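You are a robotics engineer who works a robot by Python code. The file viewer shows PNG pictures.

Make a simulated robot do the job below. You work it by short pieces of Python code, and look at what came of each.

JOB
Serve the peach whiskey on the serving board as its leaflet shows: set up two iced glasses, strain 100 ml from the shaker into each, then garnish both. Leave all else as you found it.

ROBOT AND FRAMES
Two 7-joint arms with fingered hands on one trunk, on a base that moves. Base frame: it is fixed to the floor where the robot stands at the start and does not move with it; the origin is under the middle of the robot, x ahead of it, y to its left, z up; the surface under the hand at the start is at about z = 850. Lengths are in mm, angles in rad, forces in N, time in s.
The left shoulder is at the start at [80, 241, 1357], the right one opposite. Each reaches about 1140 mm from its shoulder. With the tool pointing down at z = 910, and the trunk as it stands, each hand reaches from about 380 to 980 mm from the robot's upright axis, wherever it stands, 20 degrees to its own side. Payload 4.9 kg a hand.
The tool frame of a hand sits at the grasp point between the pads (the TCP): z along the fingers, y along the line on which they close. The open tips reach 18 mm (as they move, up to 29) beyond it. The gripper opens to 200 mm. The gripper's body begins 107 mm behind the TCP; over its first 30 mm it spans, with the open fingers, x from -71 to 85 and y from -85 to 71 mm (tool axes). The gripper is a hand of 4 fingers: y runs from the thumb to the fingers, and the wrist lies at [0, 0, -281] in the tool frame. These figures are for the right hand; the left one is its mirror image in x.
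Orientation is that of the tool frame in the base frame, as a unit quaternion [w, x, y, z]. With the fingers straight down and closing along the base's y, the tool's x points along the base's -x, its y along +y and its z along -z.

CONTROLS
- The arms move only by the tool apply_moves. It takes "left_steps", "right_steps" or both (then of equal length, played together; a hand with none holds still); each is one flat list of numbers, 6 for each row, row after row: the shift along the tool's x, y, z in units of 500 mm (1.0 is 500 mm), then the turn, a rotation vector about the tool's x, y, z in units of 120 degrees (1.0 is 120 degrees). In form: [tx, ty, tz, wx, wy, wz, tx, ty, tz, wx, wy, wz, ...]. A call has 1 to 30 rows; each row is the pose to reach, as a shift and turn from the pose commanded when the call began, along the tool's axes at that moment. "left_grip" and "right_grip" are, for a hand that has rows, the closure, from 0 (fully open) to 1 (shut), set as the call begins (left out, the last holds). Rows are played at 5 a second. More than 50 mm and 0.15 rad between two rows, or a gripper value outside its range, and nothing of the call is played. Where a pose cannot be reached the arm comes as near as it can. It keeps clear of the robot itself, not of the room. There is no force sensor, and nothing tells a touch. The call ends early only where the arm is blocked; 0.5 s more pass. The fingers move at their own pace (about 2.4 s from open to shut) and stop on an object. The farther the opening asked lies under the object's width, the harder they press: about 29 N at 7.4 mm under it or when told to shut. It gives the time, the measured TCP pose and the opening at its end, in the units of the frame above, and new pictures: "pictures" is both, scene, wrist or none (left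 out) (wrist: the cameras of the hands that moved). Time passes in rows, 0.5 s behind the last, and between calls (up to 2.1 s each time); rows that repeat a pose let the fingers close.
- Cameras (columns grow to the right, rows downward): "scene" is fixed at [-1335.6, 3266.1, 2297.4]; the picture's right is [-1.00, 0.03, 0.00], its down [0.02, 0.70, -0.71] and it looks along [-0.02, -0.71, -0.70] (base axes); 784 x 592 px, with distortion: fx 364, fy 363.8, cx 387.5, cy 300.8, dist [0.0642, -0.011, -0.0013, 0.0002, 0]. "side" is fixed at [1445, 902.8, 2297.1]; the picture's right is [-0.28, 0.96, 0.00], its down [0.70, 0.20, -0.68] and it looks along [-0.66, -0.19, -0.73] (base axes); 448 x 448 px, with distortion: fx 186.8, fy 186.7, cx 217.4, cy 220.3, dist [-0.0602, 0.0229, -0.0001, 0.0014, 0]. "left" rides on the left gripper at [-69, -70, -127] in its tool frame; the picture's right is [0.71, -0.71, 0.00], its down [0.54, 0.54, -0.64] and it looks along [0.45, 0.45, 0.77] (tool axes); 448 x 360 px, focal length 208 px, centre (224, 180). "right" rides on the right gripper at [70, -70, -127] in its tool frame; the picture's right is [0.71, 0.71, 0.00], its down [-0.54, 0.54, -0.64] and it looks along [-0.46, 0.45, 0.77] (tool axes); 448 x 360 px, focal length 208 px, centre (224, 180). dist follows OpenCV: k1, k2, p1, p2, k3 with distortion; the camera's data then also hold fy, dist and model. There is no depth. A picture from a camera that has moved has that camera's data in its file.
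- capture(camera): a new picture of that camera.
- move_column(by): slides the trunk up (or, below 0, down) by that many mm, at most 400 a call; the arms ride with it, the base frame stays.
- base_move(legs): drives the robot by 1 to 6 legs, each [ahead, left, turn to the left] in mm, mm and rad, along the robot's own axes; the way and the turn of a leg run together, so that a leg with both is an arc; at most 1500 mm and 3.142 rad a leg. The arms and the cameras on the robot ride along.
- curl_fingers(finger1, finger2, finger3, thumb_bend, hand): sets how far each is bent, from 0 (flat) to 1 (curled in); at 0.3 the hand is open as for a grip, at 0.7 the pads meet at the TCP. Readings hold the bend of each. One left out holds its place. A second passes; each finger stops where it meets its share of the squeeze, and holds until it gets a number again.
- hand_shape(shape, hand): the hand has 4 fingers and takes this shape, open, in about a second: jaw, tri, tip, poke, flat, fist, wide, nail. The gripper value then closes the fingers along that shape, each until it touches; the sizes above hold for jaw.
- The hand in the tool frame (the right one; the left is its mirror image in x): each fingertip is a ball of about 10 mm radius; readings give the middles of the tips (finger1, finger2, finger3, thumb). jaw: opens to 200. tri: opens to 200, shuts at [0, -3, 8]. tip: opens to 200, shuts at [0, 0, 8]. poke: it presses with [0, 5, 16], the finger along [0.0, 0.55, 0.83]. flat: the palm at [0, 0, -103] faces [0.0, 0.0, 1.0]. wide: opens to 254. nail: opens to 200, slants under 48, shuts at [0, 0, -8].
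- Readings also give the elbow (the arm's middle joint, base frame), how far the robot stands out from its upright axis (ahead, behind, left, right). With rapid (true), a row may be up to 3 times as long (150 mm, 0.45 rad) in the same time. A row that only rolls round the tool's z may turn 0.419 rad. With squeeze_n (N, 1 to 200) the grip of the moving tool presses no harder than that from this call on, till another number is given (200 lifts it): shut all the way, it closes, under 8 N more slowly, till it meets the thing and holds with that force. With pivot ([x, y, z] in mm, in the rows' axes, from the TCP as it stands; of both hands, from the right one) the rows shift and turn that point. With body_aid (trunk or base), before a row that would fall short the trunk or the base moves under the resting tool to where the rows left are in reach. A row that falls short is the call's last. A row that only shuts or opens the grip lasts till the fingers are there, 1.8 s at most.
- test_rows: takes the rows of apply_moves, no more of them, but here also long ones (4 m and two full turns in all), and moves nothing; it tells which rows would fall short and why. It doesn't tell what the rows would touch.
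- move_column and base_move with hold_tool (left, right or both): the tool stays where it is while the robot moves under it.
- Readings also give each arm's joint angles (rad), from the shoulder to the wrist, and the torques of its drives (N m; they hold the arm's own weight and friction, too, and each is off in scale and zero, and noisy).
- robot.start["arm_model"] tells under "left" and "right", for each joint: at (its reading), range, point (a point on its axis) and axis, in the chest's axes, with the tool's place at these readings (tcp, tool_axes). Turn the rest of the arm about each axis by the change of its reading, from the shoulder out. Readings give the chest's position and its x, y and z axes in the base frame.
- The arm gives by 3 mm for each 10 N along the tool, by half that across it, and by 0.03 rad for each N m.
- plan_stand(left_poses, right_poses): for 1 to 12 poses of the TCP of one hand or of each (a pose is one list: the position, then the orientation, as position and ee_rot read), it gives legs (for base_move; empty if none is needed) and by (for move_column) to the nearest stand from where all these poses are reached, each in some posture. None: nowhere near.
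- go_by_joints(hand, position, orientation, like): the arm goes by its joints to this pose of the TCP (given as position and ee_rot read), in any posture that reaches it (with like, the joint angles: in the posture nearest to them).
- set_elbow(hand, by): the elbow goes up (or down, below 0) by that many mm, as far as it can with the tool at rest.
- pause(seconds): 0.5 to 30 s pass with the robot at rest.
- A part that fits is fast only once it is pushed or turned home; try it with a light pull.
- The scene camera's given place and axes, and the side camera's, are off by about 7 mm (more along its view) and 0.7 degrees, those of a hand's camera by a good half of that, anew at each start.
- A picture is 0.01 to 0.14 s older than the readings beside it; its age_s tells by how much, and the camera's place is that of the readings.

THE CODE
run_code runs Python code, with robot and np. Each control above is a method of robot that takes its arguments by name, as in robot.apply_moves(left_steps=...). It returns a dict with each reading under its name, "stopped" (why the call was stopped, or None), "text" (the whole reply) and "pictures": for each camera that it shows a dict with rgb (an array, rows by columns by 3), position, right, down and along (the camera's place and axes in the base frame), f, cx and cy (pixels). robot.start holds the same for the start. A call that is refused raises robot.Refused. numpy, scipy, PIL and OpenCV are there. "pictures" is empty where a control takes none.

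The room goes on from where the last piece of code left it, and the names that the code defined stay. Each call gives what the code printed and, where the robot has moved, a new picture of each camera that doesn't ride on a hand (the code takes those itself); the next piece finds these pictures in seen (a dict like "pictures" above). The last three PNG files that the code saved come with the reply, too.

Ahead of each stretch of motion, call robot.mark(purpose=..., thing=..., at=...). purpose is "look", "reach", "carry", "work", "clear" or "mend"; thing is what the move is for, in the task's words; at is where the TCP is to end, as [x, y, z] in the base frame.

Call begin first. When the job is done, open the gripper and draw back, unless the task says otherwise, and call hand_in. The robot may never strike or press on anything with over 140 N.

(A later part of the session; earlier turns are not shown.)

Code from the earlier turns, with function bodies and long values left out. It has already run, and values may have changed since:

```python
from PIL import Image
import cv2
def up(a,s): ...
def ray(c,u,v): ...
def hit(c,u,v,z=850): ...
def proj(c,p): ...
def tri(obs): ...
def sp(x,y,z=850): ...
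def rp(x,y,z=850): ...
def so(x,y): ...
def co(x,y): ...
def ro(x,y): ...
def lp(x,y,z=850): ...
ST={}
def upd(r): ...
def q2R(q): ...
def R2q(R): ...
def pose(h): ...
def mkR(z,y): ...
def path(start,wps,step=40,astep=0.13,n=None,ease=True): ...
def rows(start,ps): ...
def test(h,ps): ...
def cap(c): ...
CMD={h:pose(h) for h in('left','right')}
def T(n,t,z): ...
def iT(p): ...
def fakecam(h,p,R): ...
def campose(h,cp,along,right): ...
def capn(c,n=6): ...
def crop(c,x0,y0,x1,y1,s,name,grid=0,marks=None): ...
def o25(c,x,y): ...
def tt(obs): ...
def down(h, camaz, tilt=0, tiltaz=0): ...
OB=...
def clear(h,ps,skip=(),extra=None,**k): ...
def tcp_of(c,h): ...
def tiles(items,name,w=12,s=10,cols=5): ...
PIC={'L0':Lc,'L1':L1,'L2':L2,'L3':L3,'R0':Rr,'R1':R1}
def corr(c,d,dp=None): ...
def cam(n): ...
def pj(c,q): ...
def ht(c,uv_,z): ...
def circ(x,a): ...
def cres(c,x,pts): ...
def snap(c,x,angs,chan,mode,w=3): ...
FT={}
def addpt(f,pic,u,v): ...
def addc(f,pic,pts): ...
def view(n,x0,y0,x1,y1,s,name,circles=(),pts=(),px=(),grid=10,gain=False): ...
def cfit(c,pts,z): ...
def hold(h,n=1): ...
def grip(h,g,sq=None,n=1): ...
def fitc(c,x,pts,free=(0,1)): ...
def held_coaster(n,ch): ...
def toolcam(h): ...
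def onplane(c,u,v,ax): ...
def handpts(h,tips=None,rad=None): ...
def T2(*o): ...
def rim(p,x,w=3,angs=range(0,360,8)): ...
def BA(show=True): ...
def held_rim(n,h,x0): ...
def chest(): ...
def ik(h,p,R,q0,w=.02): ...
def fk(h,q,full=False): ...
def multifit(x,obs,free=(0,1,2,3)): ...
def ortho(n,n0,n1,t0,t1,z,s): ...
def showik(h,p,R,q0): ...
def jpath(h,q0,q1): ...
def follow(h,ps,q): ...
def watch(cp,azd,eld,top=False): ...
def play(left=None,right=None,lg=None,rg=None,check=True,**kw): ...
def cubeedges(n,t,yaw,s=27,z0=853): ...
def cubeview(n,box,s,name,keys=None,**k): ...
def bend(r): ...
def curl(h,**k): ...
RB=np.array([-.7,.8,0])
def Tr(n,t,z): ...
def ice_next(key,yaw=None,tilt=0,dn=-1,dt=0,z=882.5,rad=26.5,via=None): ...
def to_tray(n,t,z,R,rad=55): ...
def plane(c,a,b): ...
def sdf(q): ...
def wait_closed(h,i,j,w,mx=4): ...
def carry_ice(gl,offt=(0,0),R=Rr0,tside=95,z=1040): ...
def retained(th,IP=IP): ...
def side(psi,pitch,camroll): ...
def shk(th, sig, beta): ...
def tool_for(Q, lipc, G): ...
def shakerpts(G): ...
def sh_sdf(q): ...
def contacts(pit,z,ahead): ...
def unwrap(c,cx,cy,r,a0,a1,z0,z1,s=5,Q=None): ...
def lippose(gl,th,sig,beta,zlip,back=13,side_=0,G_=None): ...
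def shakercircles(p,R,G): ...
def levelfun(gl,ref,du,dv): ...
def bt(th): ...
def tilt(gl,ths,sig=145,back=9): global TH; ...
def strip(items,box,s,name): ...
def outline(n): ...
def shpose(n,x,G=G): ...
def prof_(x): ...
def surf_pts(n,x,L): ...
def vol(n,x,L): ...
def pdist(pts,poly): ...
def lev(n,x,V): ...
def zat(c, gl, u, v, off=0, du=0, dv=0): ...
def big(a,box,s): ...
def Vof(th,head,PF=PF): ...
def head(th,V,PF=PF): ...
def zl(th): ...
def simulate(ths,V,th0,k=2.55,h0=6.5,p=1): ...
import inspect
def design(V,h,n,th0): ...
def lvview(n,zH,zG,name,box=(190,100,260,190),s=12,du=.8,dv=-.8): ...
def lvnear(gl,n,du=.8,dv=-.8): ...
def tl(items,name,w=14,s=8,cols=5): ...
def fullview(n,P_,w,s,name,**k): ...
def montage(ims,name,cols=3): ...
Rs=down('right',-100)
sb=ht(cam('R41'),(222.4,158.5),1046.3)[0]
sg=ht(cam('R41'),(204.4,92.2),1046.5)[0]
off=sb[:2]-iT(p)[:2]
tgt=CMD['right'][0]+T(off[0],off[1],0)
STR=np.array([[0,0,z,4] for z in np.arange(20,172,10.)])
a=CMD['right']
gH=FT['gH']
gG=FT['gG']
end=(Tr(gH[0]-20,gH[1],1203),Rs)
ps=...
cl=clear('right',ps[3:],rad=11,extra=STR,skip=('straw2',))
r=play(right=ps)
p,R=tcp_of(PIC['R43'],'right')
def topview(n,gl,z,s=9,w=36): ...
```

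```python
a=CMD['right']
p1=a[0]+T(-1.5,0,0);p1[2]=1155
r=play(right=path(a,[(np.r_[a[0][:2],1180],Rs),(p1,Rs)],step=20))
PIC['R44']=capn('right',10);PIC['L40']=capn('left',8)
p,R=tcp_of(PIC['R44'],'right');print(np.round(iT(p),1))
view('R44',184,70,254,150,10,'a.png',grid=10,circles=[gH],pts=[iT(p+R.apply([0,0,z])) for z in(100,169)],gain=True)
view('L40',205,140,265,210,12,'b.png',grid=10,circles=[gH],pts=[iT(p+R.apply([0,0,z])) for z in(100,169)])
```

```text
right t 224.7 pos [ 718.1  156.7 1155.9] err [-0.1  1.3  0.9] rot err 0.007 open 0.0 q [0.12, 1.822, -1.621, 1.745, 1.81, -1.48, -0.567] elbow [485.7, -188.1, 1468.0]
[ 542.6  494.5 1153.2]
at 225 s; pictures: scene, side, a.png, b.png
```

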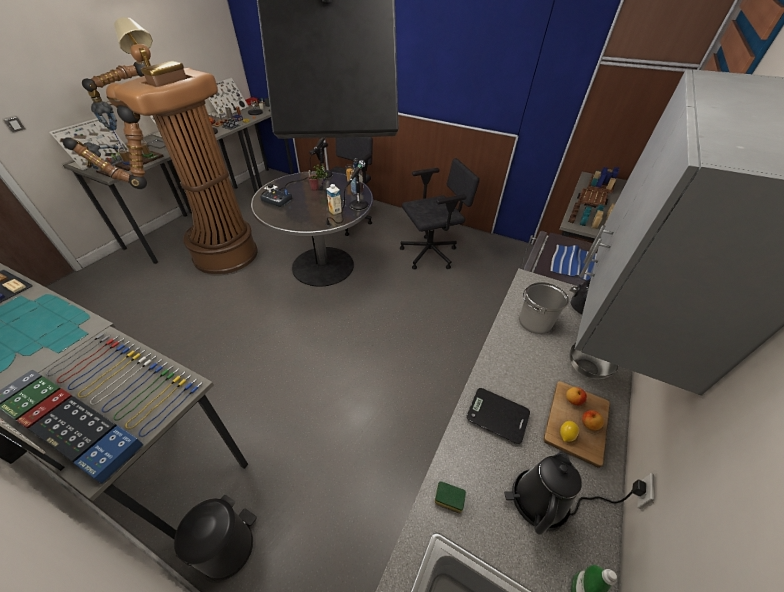

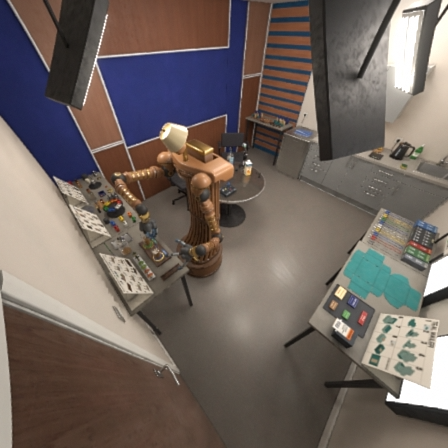

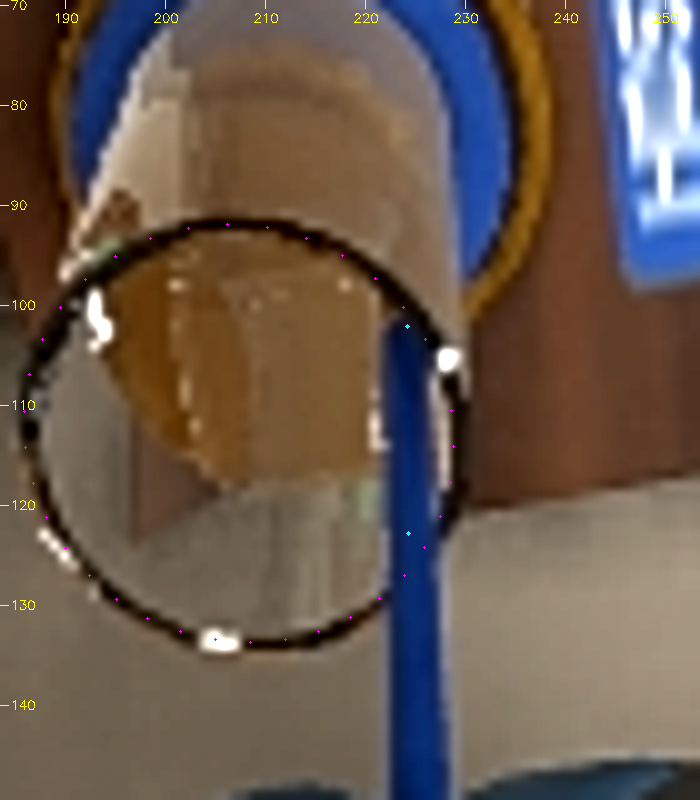

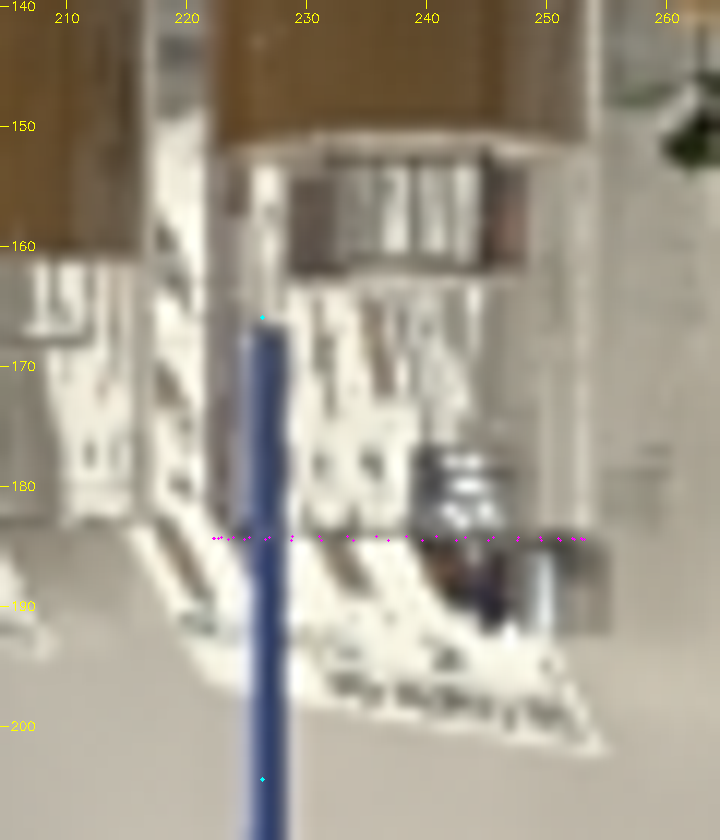

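```python
a=CMD['right']
p1=a[0]+T(-1.1,-0.3,-5);p2=p1.copy();p2[2]=1060
ps=[(p1,Rs)]+path((p1,Rs),[(p2,Rs)],step=11)
r=play(right=ps)
PIC['R45']=capn('right',8);PIC['L41']=capn('left',8)
p,R=tcp_of(PIC['R45'],'right');print(np.round(iT(p),1))
view('R45',164,80,284,220,6,'a.png',grid=10,circles=[gH],pts=[iT(p+R.apply([0,0,z])) for z in(-22,100,169)],gain=True)
view('L41',185,95,285,245,6,'b.png',grid=10,circles=[gH],pts=[iT(p+R.apply([0,0,z])) for z in(-22,100,169)])
```

```text
right t 227.3 pos [ 717.4  157.7 1059.9] err [ 0.3  2.  -0.1] rot err 0.007 open 0.0 q [0.106, 1.716, -1.733, 1.765, 1.682, -1.384, -0.539] elbow [499.2, -188.0, 1415.3]
[ 541.4  494.5 1059. ]
at 227 s; pictures: scene, side, a.png, b.png
```

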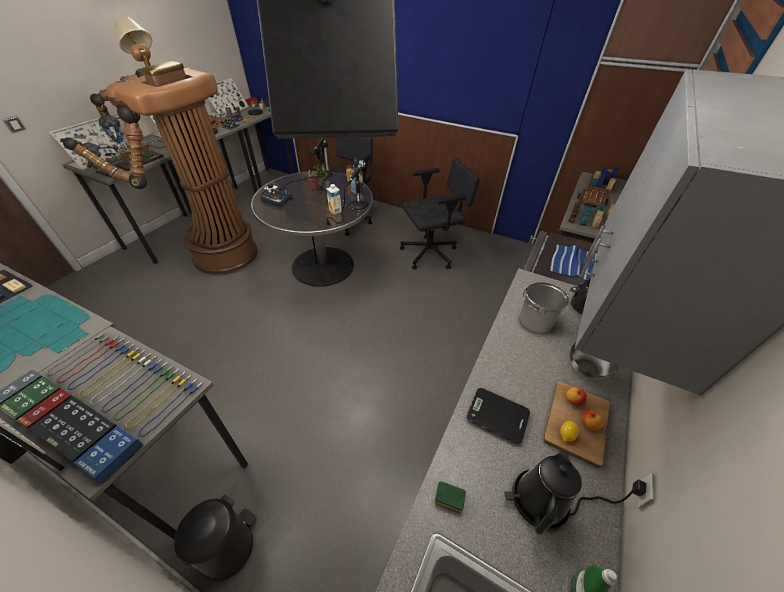

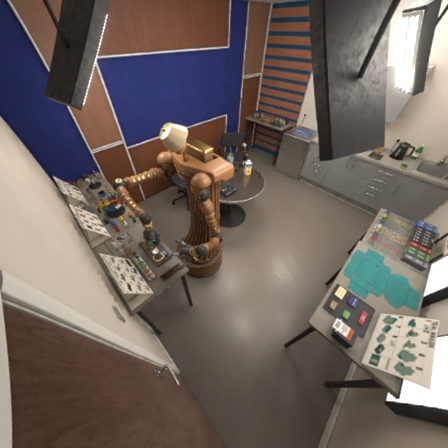

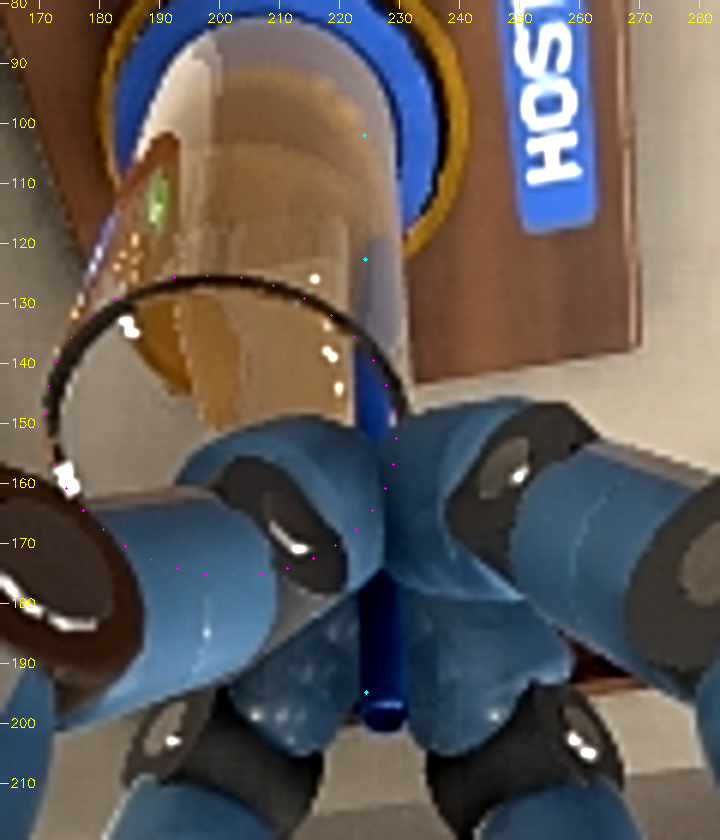

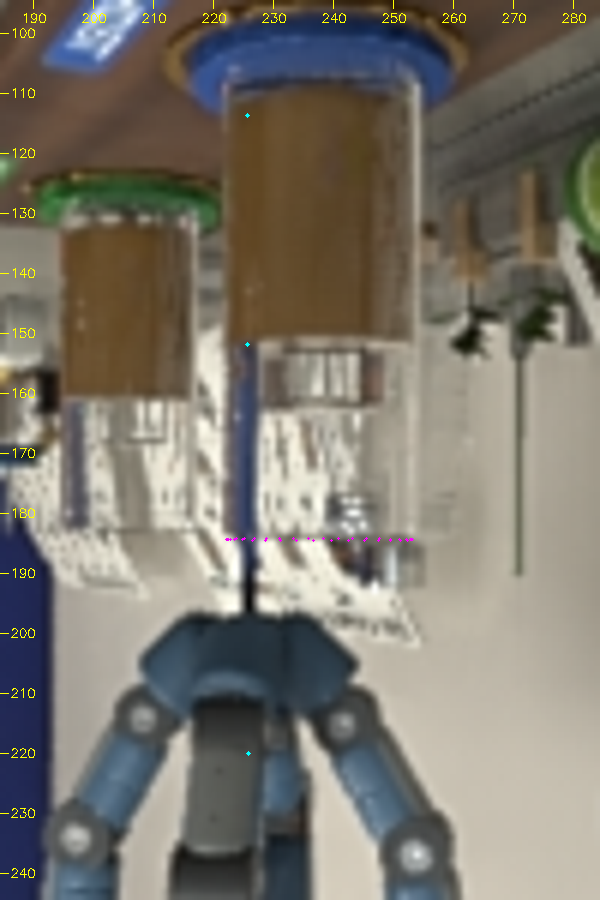

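```python
a=CMD['right']
robot.mark(purpose='clear',thing='blue straw',at=[float(x) for x in a[0]+[0,0,60]])
r=play(right=[(a[0]+[0,0,-1.5],Rs)]*3,rg=0.85)
PIC['R46']=capn('right',3);PIC['L42']=capn('left',3)
print(np.round(r['right_fingertips'],1))
view('R46',164,80,284,220,6,'a.png',grid=10,circles=[gH],gain=True)
view('L42',185,95,285,245,6,'b.png',grid=10,circles=[gH])
```

```text
right t 228.4 pos [ 717.9  157.6 1059.5] err [0.8 1.9 1. ] rot err 0.007 open 24.6 q [0.106, 1.714, -1.735, 1.766, 1.681, -1.384, -0.538] elbow [499.2, -188.0, 1415.3]
[[ 22.6   1.4   6.6]
 [ -0.5  21.8   9.2]
 [-20.3   0.1   8.7]
 [  0.2 -22.4   7.7]]
at 229 s; pictures: scene, side, a.png, b.png
```

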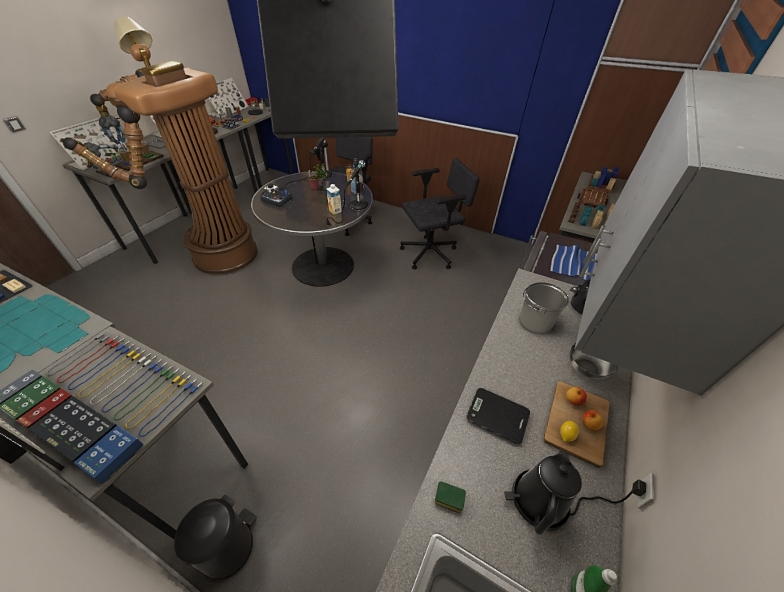

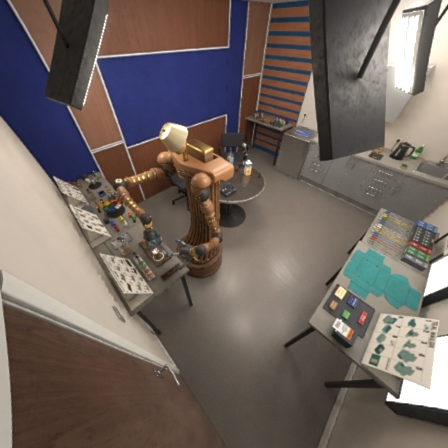

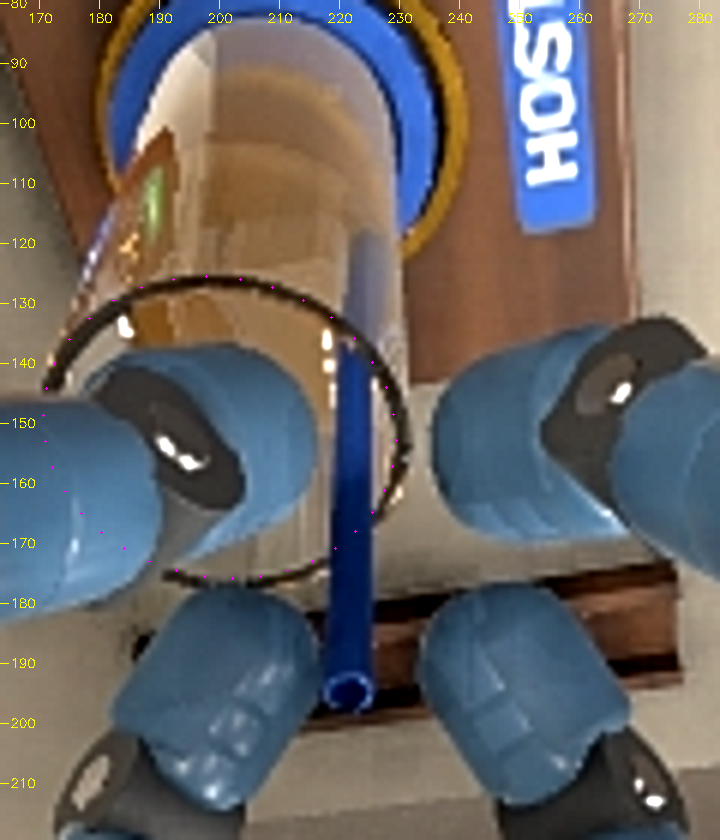

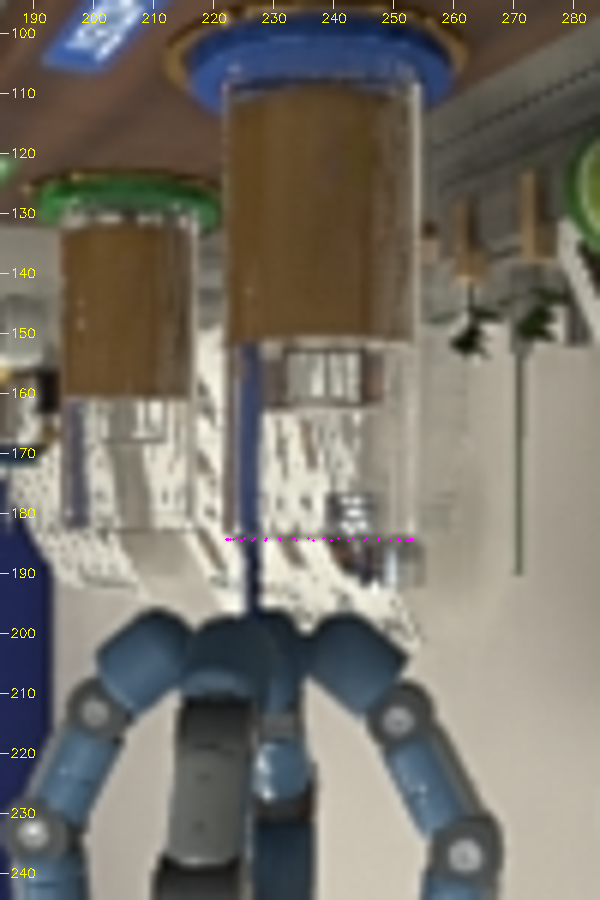

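```python
a=CMD['right'];del OB['straw2'];OB['strawH']=(545,494,8,1082)
tg=T(858.4,192.6,1023.5)
ps=path(a,[(a[0]+[0,0,30],Rs),(a[0]+[0,0,62],Rs),(T(600,440,1135),Rs),(T(830,220,1118),Rs),(np.r_[tg[:2],1085],Rs),(np.r_[tg[:2],1070],Rs)],step=38)
print(clear('right',ps[2:],rad=25,skip=('straw1',)))
robot.mark(purpose='reach',thing='green straw',at=[float(x) for x in tg])
r=play(right=ps)
PIC['R47']=capn('right',4);PIC['L43']=capn('left',4)
p,R=tcp_of(PIC['R47'],'right');print(np.round(iT(p),1))
view('R47',174,100,274,200,8,'a.png',pts=[[*sg[:2],z] for z in(853,910,1000,1046.5)]+[iT(p+R.apply([0,0,z])) for z in(8,)],grid=10)
view('L43',185,95,285,245,6,'b.png',grid=10,circles=[gH])
```

```text
{'strawH': (30, 0), 'neck': (57, 8)}
right t 232.1 pos [ 841.1 -260.3 1071.8] err [1.4 2.1 1.8] rot err 0.007 open 30.3 q [0.38, 1.642, -1.705, 1.079, 1.696, -1.487, -1.487] elbow [422.9, -287.4, 1385.7]
[ 858.4  193.5 1070.4]
at 232 s; pictures: scene, side, a.png, b.png
```

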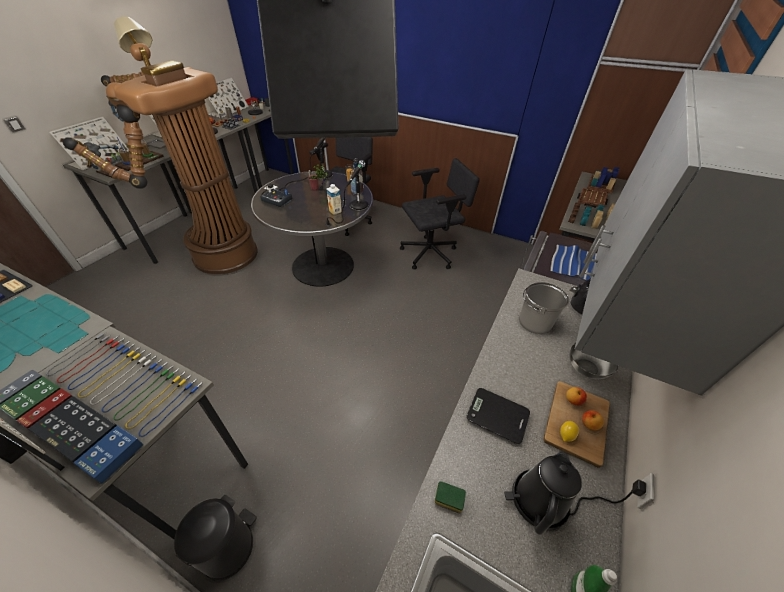

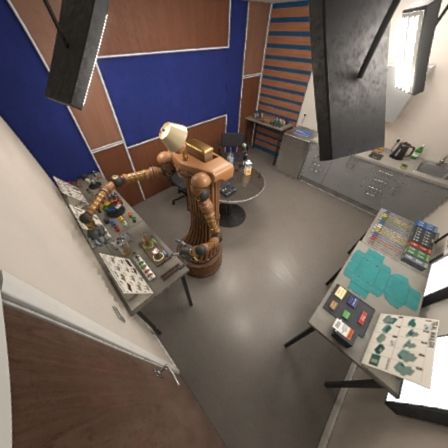

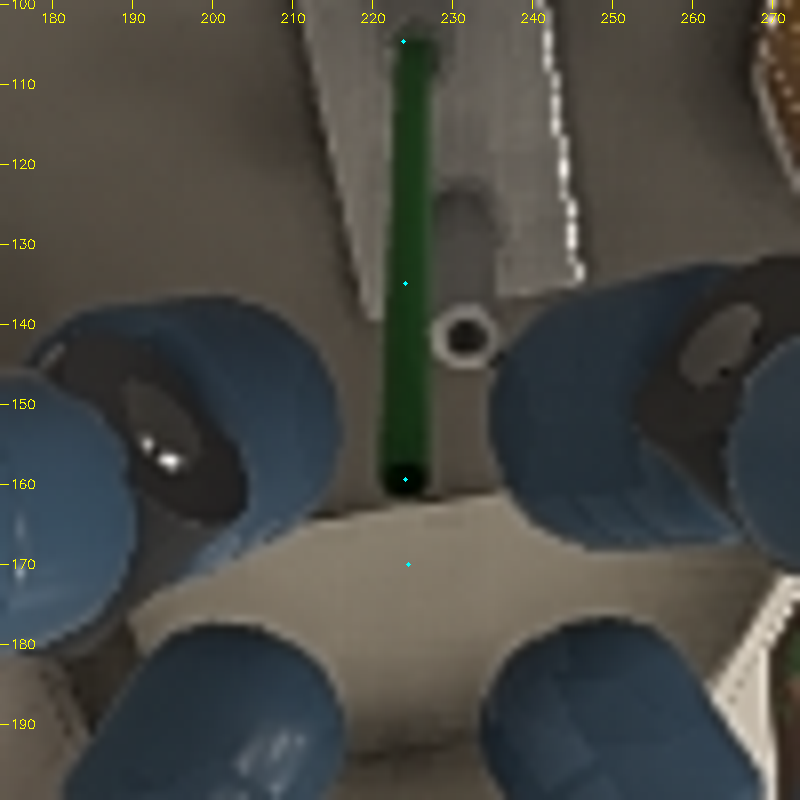

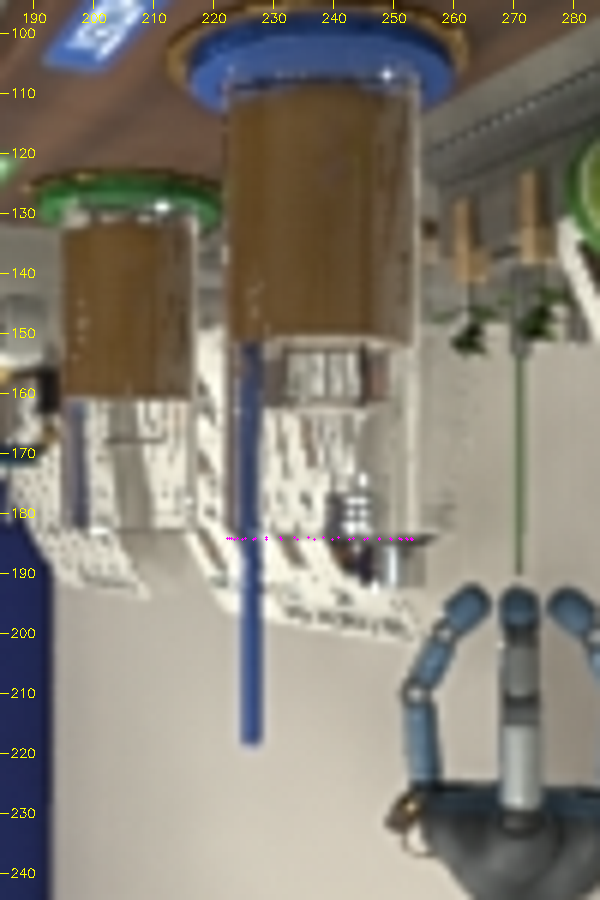

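```python
tg=T(858.6,192.6,1023.5)
r=play(right=path(CMD['right'],[(tg,Rs)],step=18))
r=grip('right',1,10)
PIC['R48']=capn('right',2)
print(np.round(r['right_fingertips'],1))
a=CMD['right']
end=(Tr(gG[0]-18,gG[1]+9,1203),Rs)
ps=path(a,[(a[0]+[0,0,40],Rs),(a[0]+[0,0,82],Rs),(T(838,235,1180),Rs),(T(765,295,1222),Rs),(T(590,322,1218),Rs),end],step=34)
cl=clear('right',ps[3:],rad=11,extra=STR,skip=('straw1',));print(cl);assert min(v[0] for v in cl.values())>8
robot.mark(purpose='carry',thing='green straw into the guest glass',at=[float(x) for x in T(gG[0]-19,gG[1]+11,1060)])
r=play(right=ps)
PIC['R49']=capn('right',16);PIC['L44']=capn('left',6)
p,R=tcp_of(PIC['R49'],'right');print(np.round(iT(p),1))
view('R49',174,50,274,210,6,'a.png',grid=20,circles=[gG],pts=[iT(p+R.apply([0,0,z])) for z in(-22,50,100,170)])
view('L44',170,130,250,270,7,'b.png',grid=20,circles=[gG],pts=[iT(p+R.apply([0,0,z])) for z in(-22,50,100,170)])
montage([topview('R49','gG',977),topview('R49','gG',946.5)],'c.png',2)
```

```text
right t 233.4 pos [ 840.7 -261.  1024.3] err [0.8 1.5 0.8] rot err 0.007 open 30.3 q [0.374, 1.604, -1.756, 1.068, 1.688, -1.424, -1.492] elbow [426.5, -285.7, 1363.8]
right t 235.0 pos [ 840.5 -261.3 1024.3] err [0.6 1.2 0.8] rot err 0.007 open 0.8 q [0.374, 1.604, -1.756, 1.07, 1.688, -1.424, -1.492] elbow [426.5, -285.7, 1363.8]
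[[  9.1  -0.1   9. ]
 [ -0.2   9.7   7.7]
 [-11.    0.1   7.7]
 [  0.2 -10.1   7.3]]
{'shaker': (48, 2), 'cap': (33, 3), 'neck': (40, 4), 'glassG': (12, 12)}
right t 238.7 pos [ 633.8    8.2 1204.2] err [-0.1  1.2  1.2] rot err 0.006 open 0.1 q [0.518, 1.861, -1.473, 2.007, 1.871, -1.536, -0.677] elbow [364.8, -311.2, 1487.9]
[ 544.7  324.2 1202.5]
at 239 s; pictures: scene, side, a.png, b.png, c.png
```

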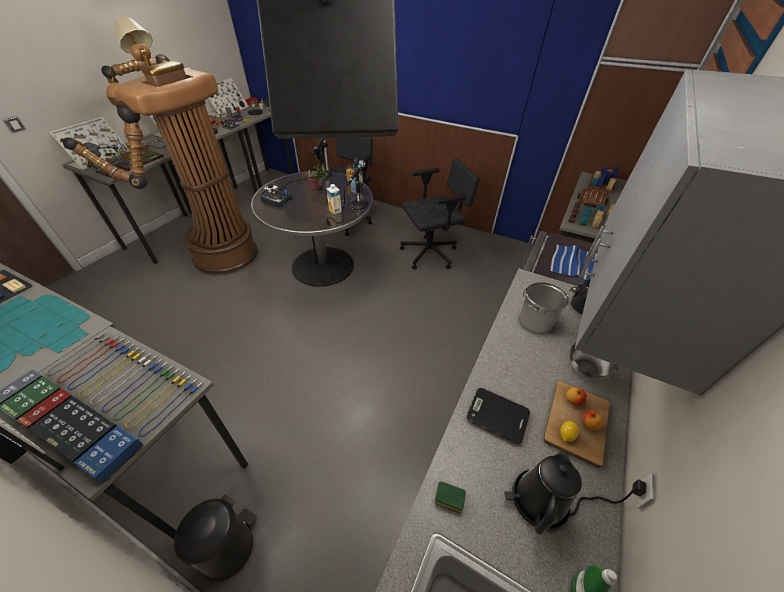

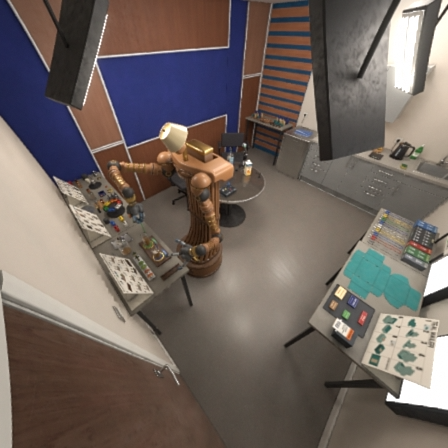

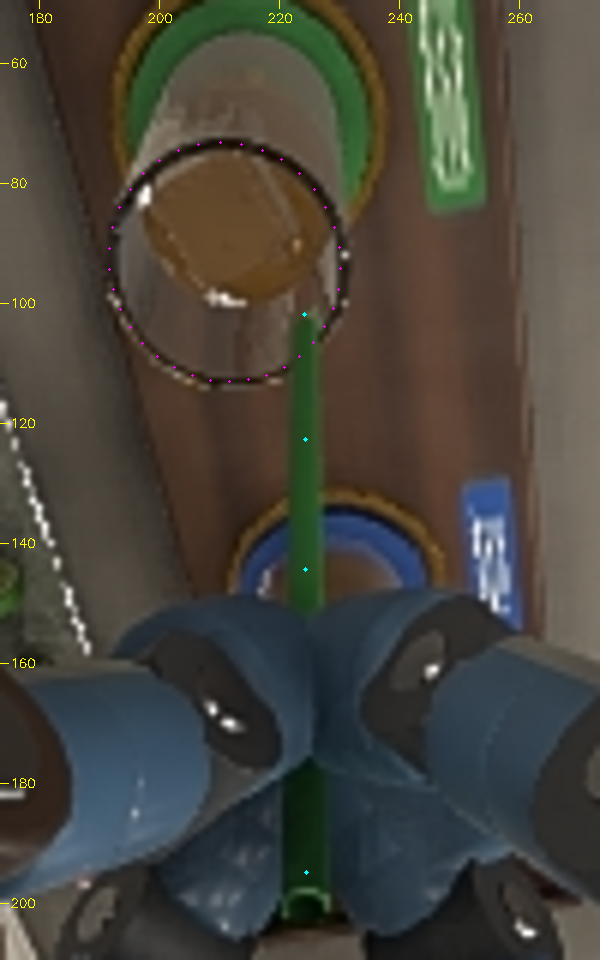

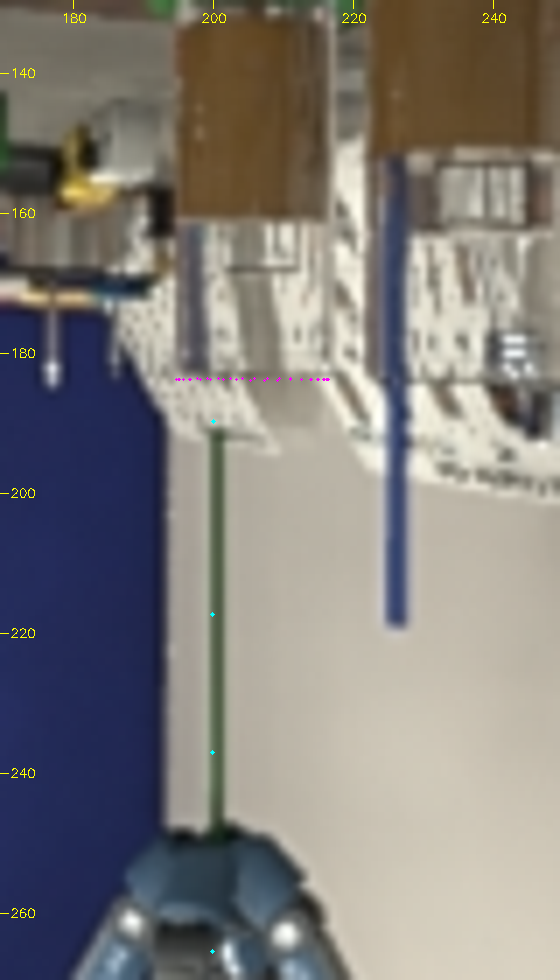

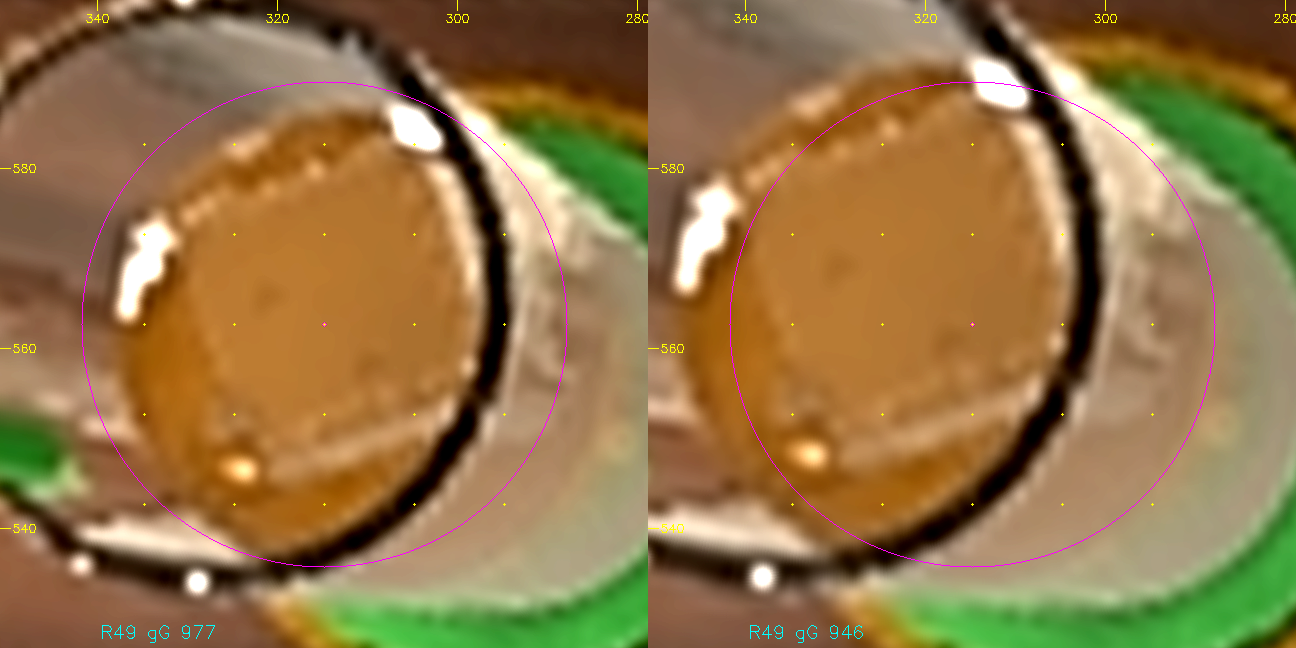

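```python
B0=np.array([gG[0]-11,gG[1]+20,887.6]);B1=np.array([gG[0]-19.6,gG[1]+11.4,1017.3]);dS=(B0-B1)/np.linalg.norm(B0-B1)
tl_=np.degrees(np.arccos(-dS[2]));Rt=down('right',-100,tl_,np.degrees(np.arctan2(dS[1],dS[0])));print(tl_,iT(Rt.apply([0,0,1])),dS)
def spose(zb,off=(0,0)):
    b=B0+dS*(zb-B0[2])/dS[2];return (Tr(*(b-dS*168.5))+T(off[0],off[1],0),Rt)
a=CMD['right']
s1=spose(1024,(1,-1));s2=spose(1005,(.5,-.5));s3=spose(985)
ps=path(a,[s1,s2,s3],step=14,astep=.04)
for p_ in ps:print(np.round(iT(p_[0]+p_[1].apply([0,0,168.5]))+RB-np.r_[gG[:2],0],1))
r=play(right=ps)
PIC['R50']=capn('right',14);PIC['L45']=capn('left',8)
p,R=tcp_of(PIC['R50'],'right');print(np.round(iT(p+R.apply([0,0,168.5]))-np.r_[gG[:2],0],1))
view('R50',180,65,250,145,10,'a.png',grid=10,circles=[gG],pts=[iT(p+R.apply([0,0,z])) for z in(100,169)],gain=True)
view('L45',180,140,240,210,12,'b.png',grid=10,circles=[gG],pts=[iT(p+R.apply([0,0,z])) for z in(100,169)])
montage([topview('R50','gG',977),topview('R50','gG',985)],'c.png',2)
```

```text
5.357078172065967 [ 0.1  0.1 -1. ] [ 0.1  0.1 -1. ]
[ -19.8    7.7 1033.8]
[ -21.2    7.3 1030.2]
[ -19.6    9.4 1024.9]
[ -18.7   10.7 1015. ]
[ -18.2   12.  1002.2]
[-17.7  13.1 990.3]
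[-17.5  13.5 985. ]
right t 241.3 pos [ 622.     9.6 1153.8] err [0.6 3.  1. ] rot err 0.003 open 1.4 q [0.578, 1.801, -1.518, 2.14, 1.724, -1.424, -0.609] elbow [347.9, -327.6, 1459.4]
[-17.3  14.8 984.2]
at 242 s; pictures: scene, side, a.png, b.png, c.png
```

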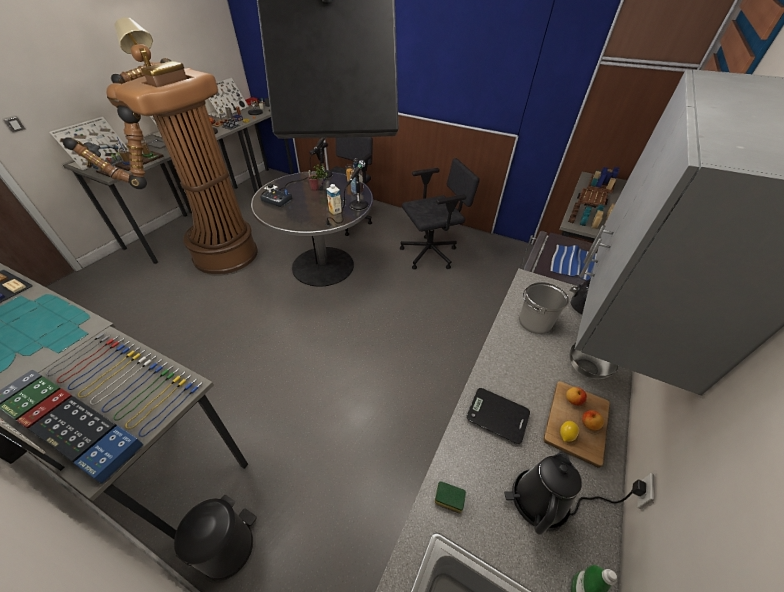

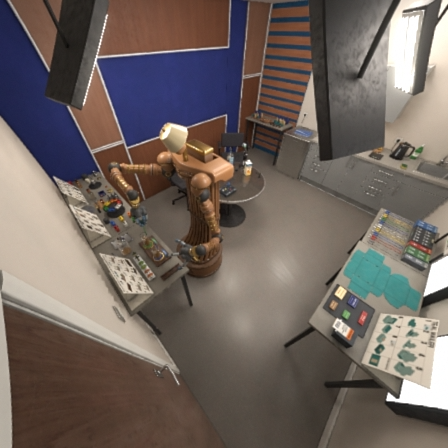

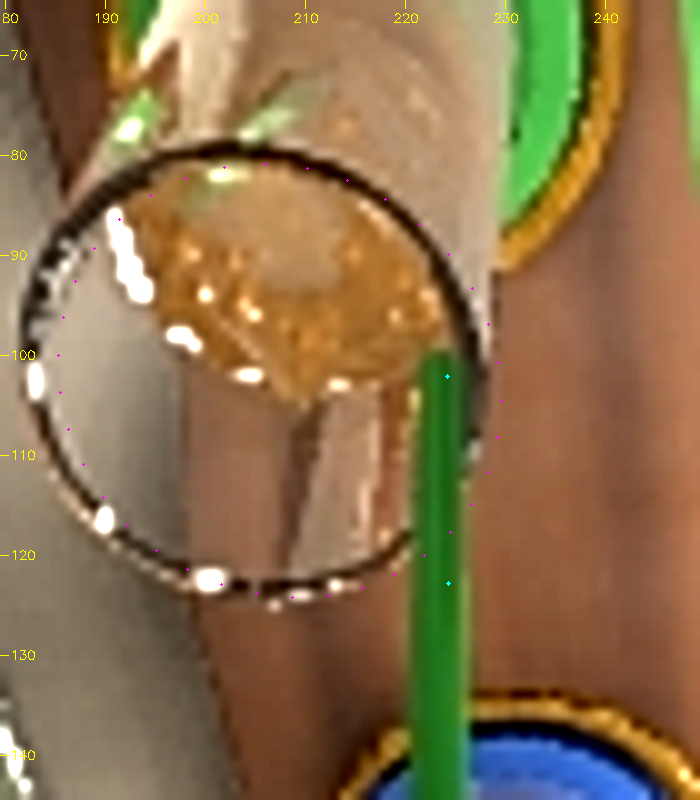

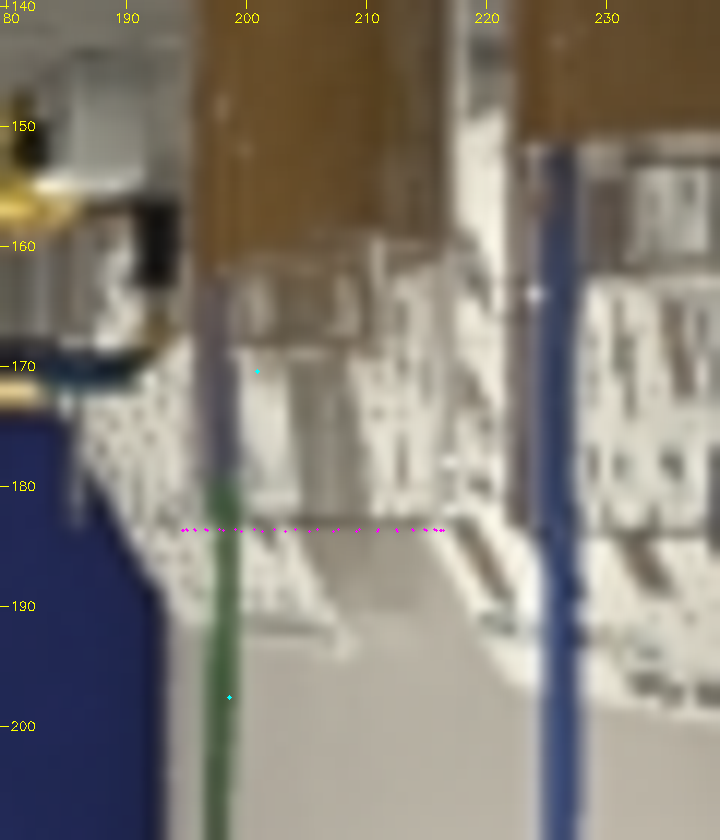

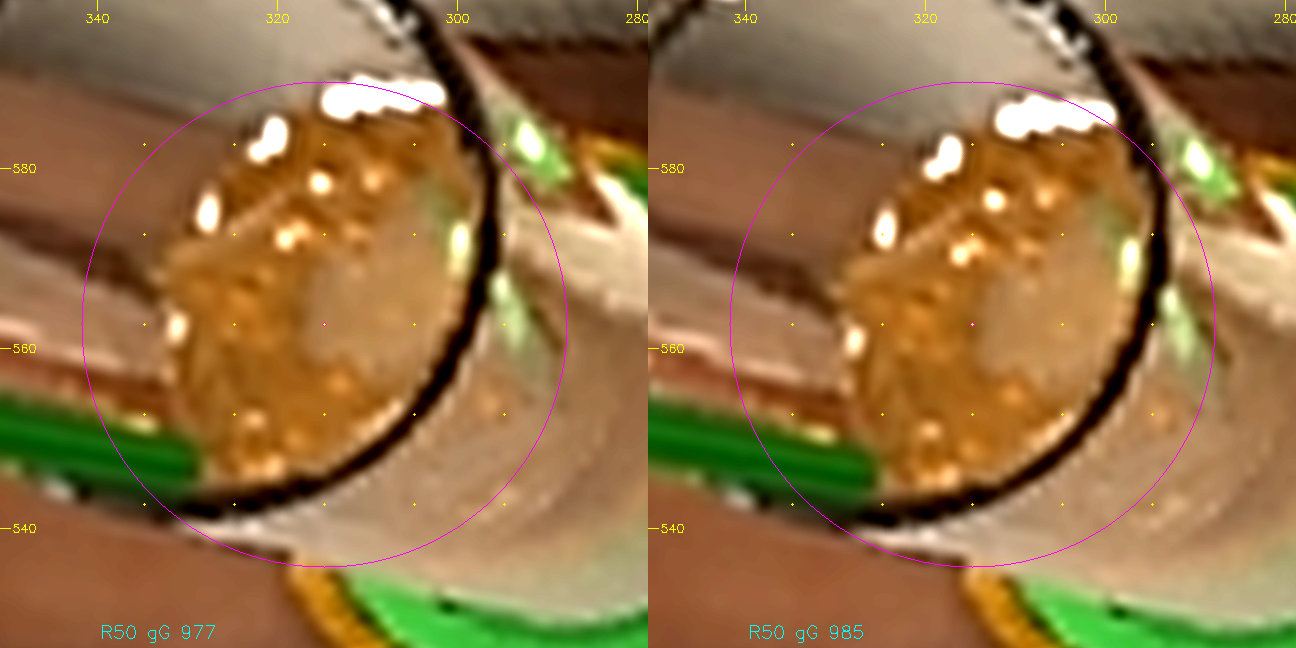

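```python
PIC['R51']=capn('right',14);PIC['L46']=capn('left',10)
print(ST['time'])
p,R=tcp_of(PIC['R51'],'right');print(np.round(iT(p+R.apply([0,0,168.5]))-np.r_[gG[:2],0],1))
view('R51',165,40,285,220,6,'a.png',grid=10,circles=[gG,(gG[0],gG[1],881,29.5)],pts=[iT(p+R.apply([0,0,z])) for z in(-22,100,169)],gain=True)
view('L46',180,115,240,210,11,'b.png',grid=10,circles=[gG],pts=[iT(p+R.apply([0,0,z])) for z in(100,169)])
montage([topview('R51','gG',977),topview('R51','gG',1017.3)],'c.png',2)
```

```text
241.3
[-17.4  14.8 984.2]
at 242 s; pictures: a.png, b.png, c.png
```

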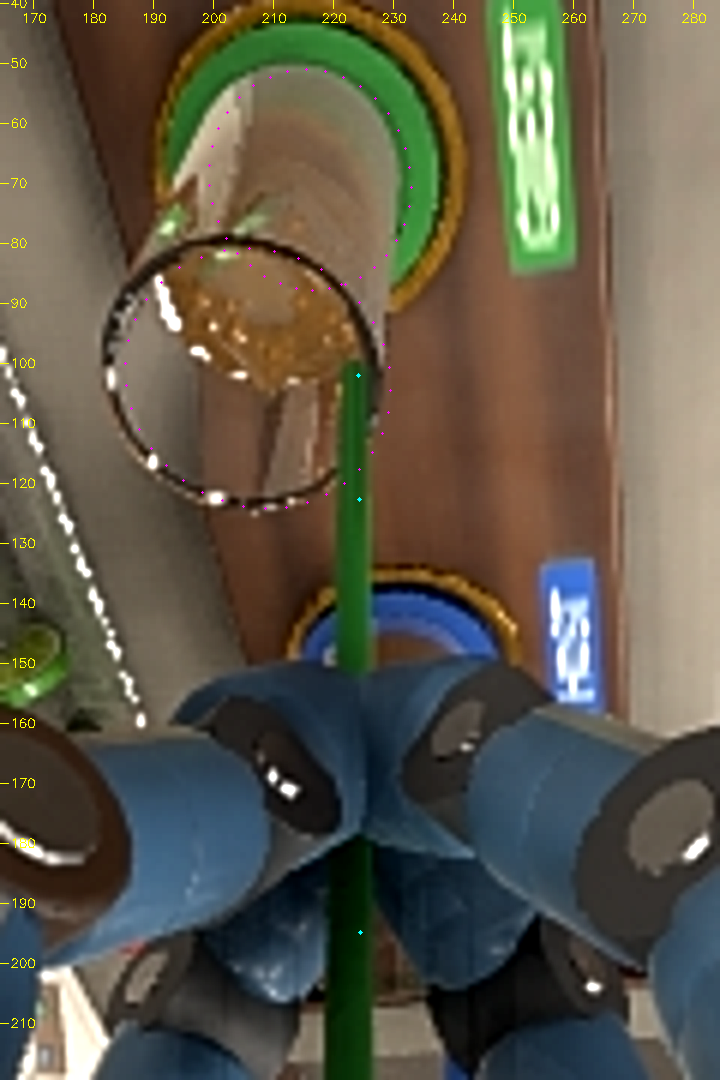

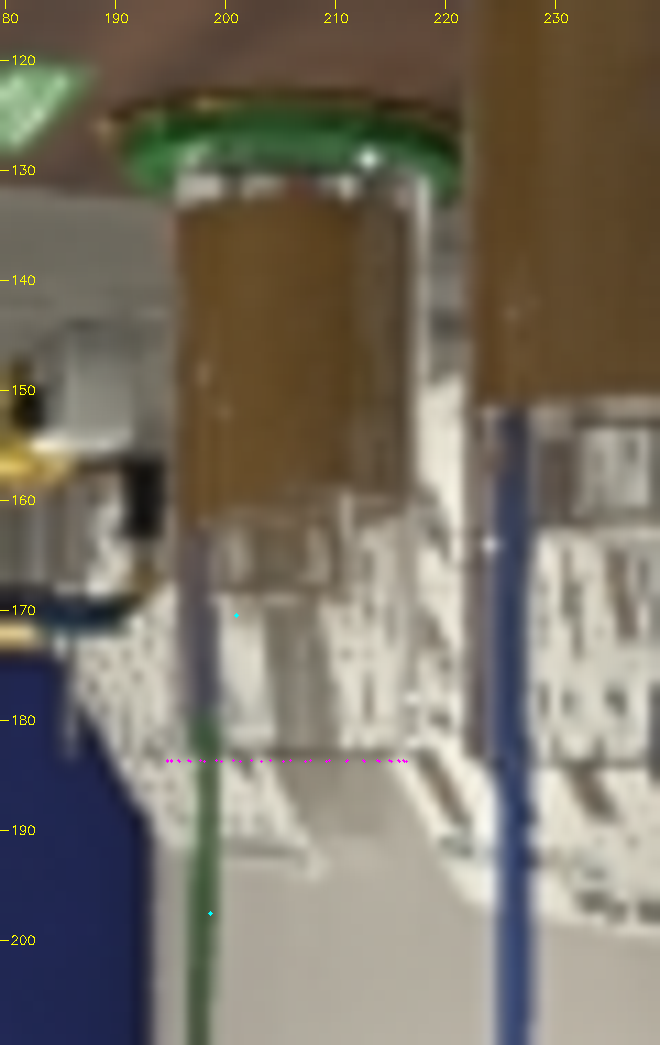

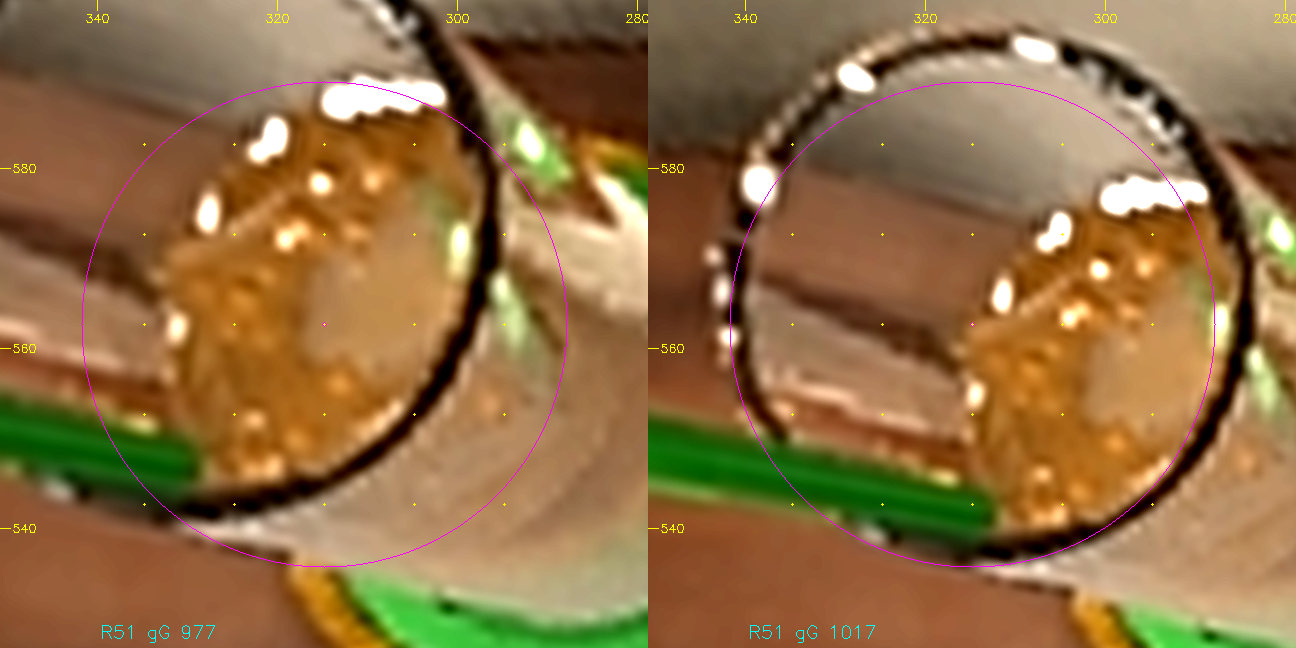

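```python
print(FT.keys());print({k:np.round(v,1) for k,v in FT.items() if k in('cG','cH','ringG','ringH','rG','rH','coG','coH')})
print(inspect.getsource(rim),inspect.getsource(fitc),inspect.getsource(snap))
print(T2(('R51',223.4,100.3),('L46',198.0,179.5)))
view('R51',100,0,348,360,3,'a.png',grid=20,circles=[gG,gH],pts=[iT(p+R.apply([0,0,z])) for z in(-22,-40,-50,-60,100,169)])
view('L46',170,100,270,300,5,'b.png',grid=10,circles=[gG,gH],pts=[iT(p+R.apply([0,0,z])) for z in(-50,8,100,145)])
```

```text
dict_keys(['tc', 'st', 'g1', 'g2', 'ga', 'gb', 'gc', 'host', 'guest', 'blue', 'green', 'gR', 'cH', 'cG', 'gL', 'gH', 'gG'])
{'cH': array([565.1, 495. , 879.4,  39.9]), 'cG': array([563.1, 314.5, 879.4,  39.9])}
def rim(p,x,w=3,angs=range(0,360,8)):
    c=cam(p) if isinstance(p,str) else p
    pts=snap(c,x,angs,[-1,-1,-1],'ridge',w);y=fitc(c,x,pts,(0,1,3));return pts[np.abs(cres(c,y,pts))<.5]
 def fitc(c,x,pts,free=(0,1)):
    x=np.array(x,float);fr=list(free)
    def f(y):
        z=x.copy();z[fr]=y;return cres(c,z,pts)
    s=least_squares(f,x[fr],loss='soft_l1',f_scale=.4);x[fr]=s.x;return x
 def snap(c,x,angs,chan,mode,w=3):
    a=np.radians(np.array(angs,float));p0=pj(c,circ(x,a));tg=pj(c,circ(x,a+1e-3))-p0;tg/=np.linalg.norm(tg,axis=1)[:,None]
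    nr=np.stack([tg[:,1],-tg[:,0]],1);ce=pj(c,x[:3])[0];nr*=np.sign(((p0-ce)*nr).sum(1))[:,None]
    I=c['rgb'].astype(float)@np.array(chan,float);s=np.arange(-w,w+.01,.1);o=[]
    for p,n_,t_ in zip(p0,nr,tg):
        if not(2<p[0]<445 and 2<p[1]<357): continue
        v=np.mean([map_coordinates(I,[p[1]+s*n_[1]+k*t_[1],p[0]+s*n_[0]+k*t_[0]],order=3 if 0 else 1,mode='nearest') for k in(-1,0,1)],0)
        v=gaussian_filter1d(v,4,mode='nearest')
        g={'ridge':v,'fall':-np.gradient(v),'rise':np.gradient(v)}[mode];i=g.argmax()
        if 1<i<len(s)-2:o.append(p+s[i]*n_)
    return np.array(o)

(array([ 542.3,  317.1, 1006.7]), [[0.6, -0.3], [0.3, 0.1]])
at 242 s; pictures: a.png, b.png
```

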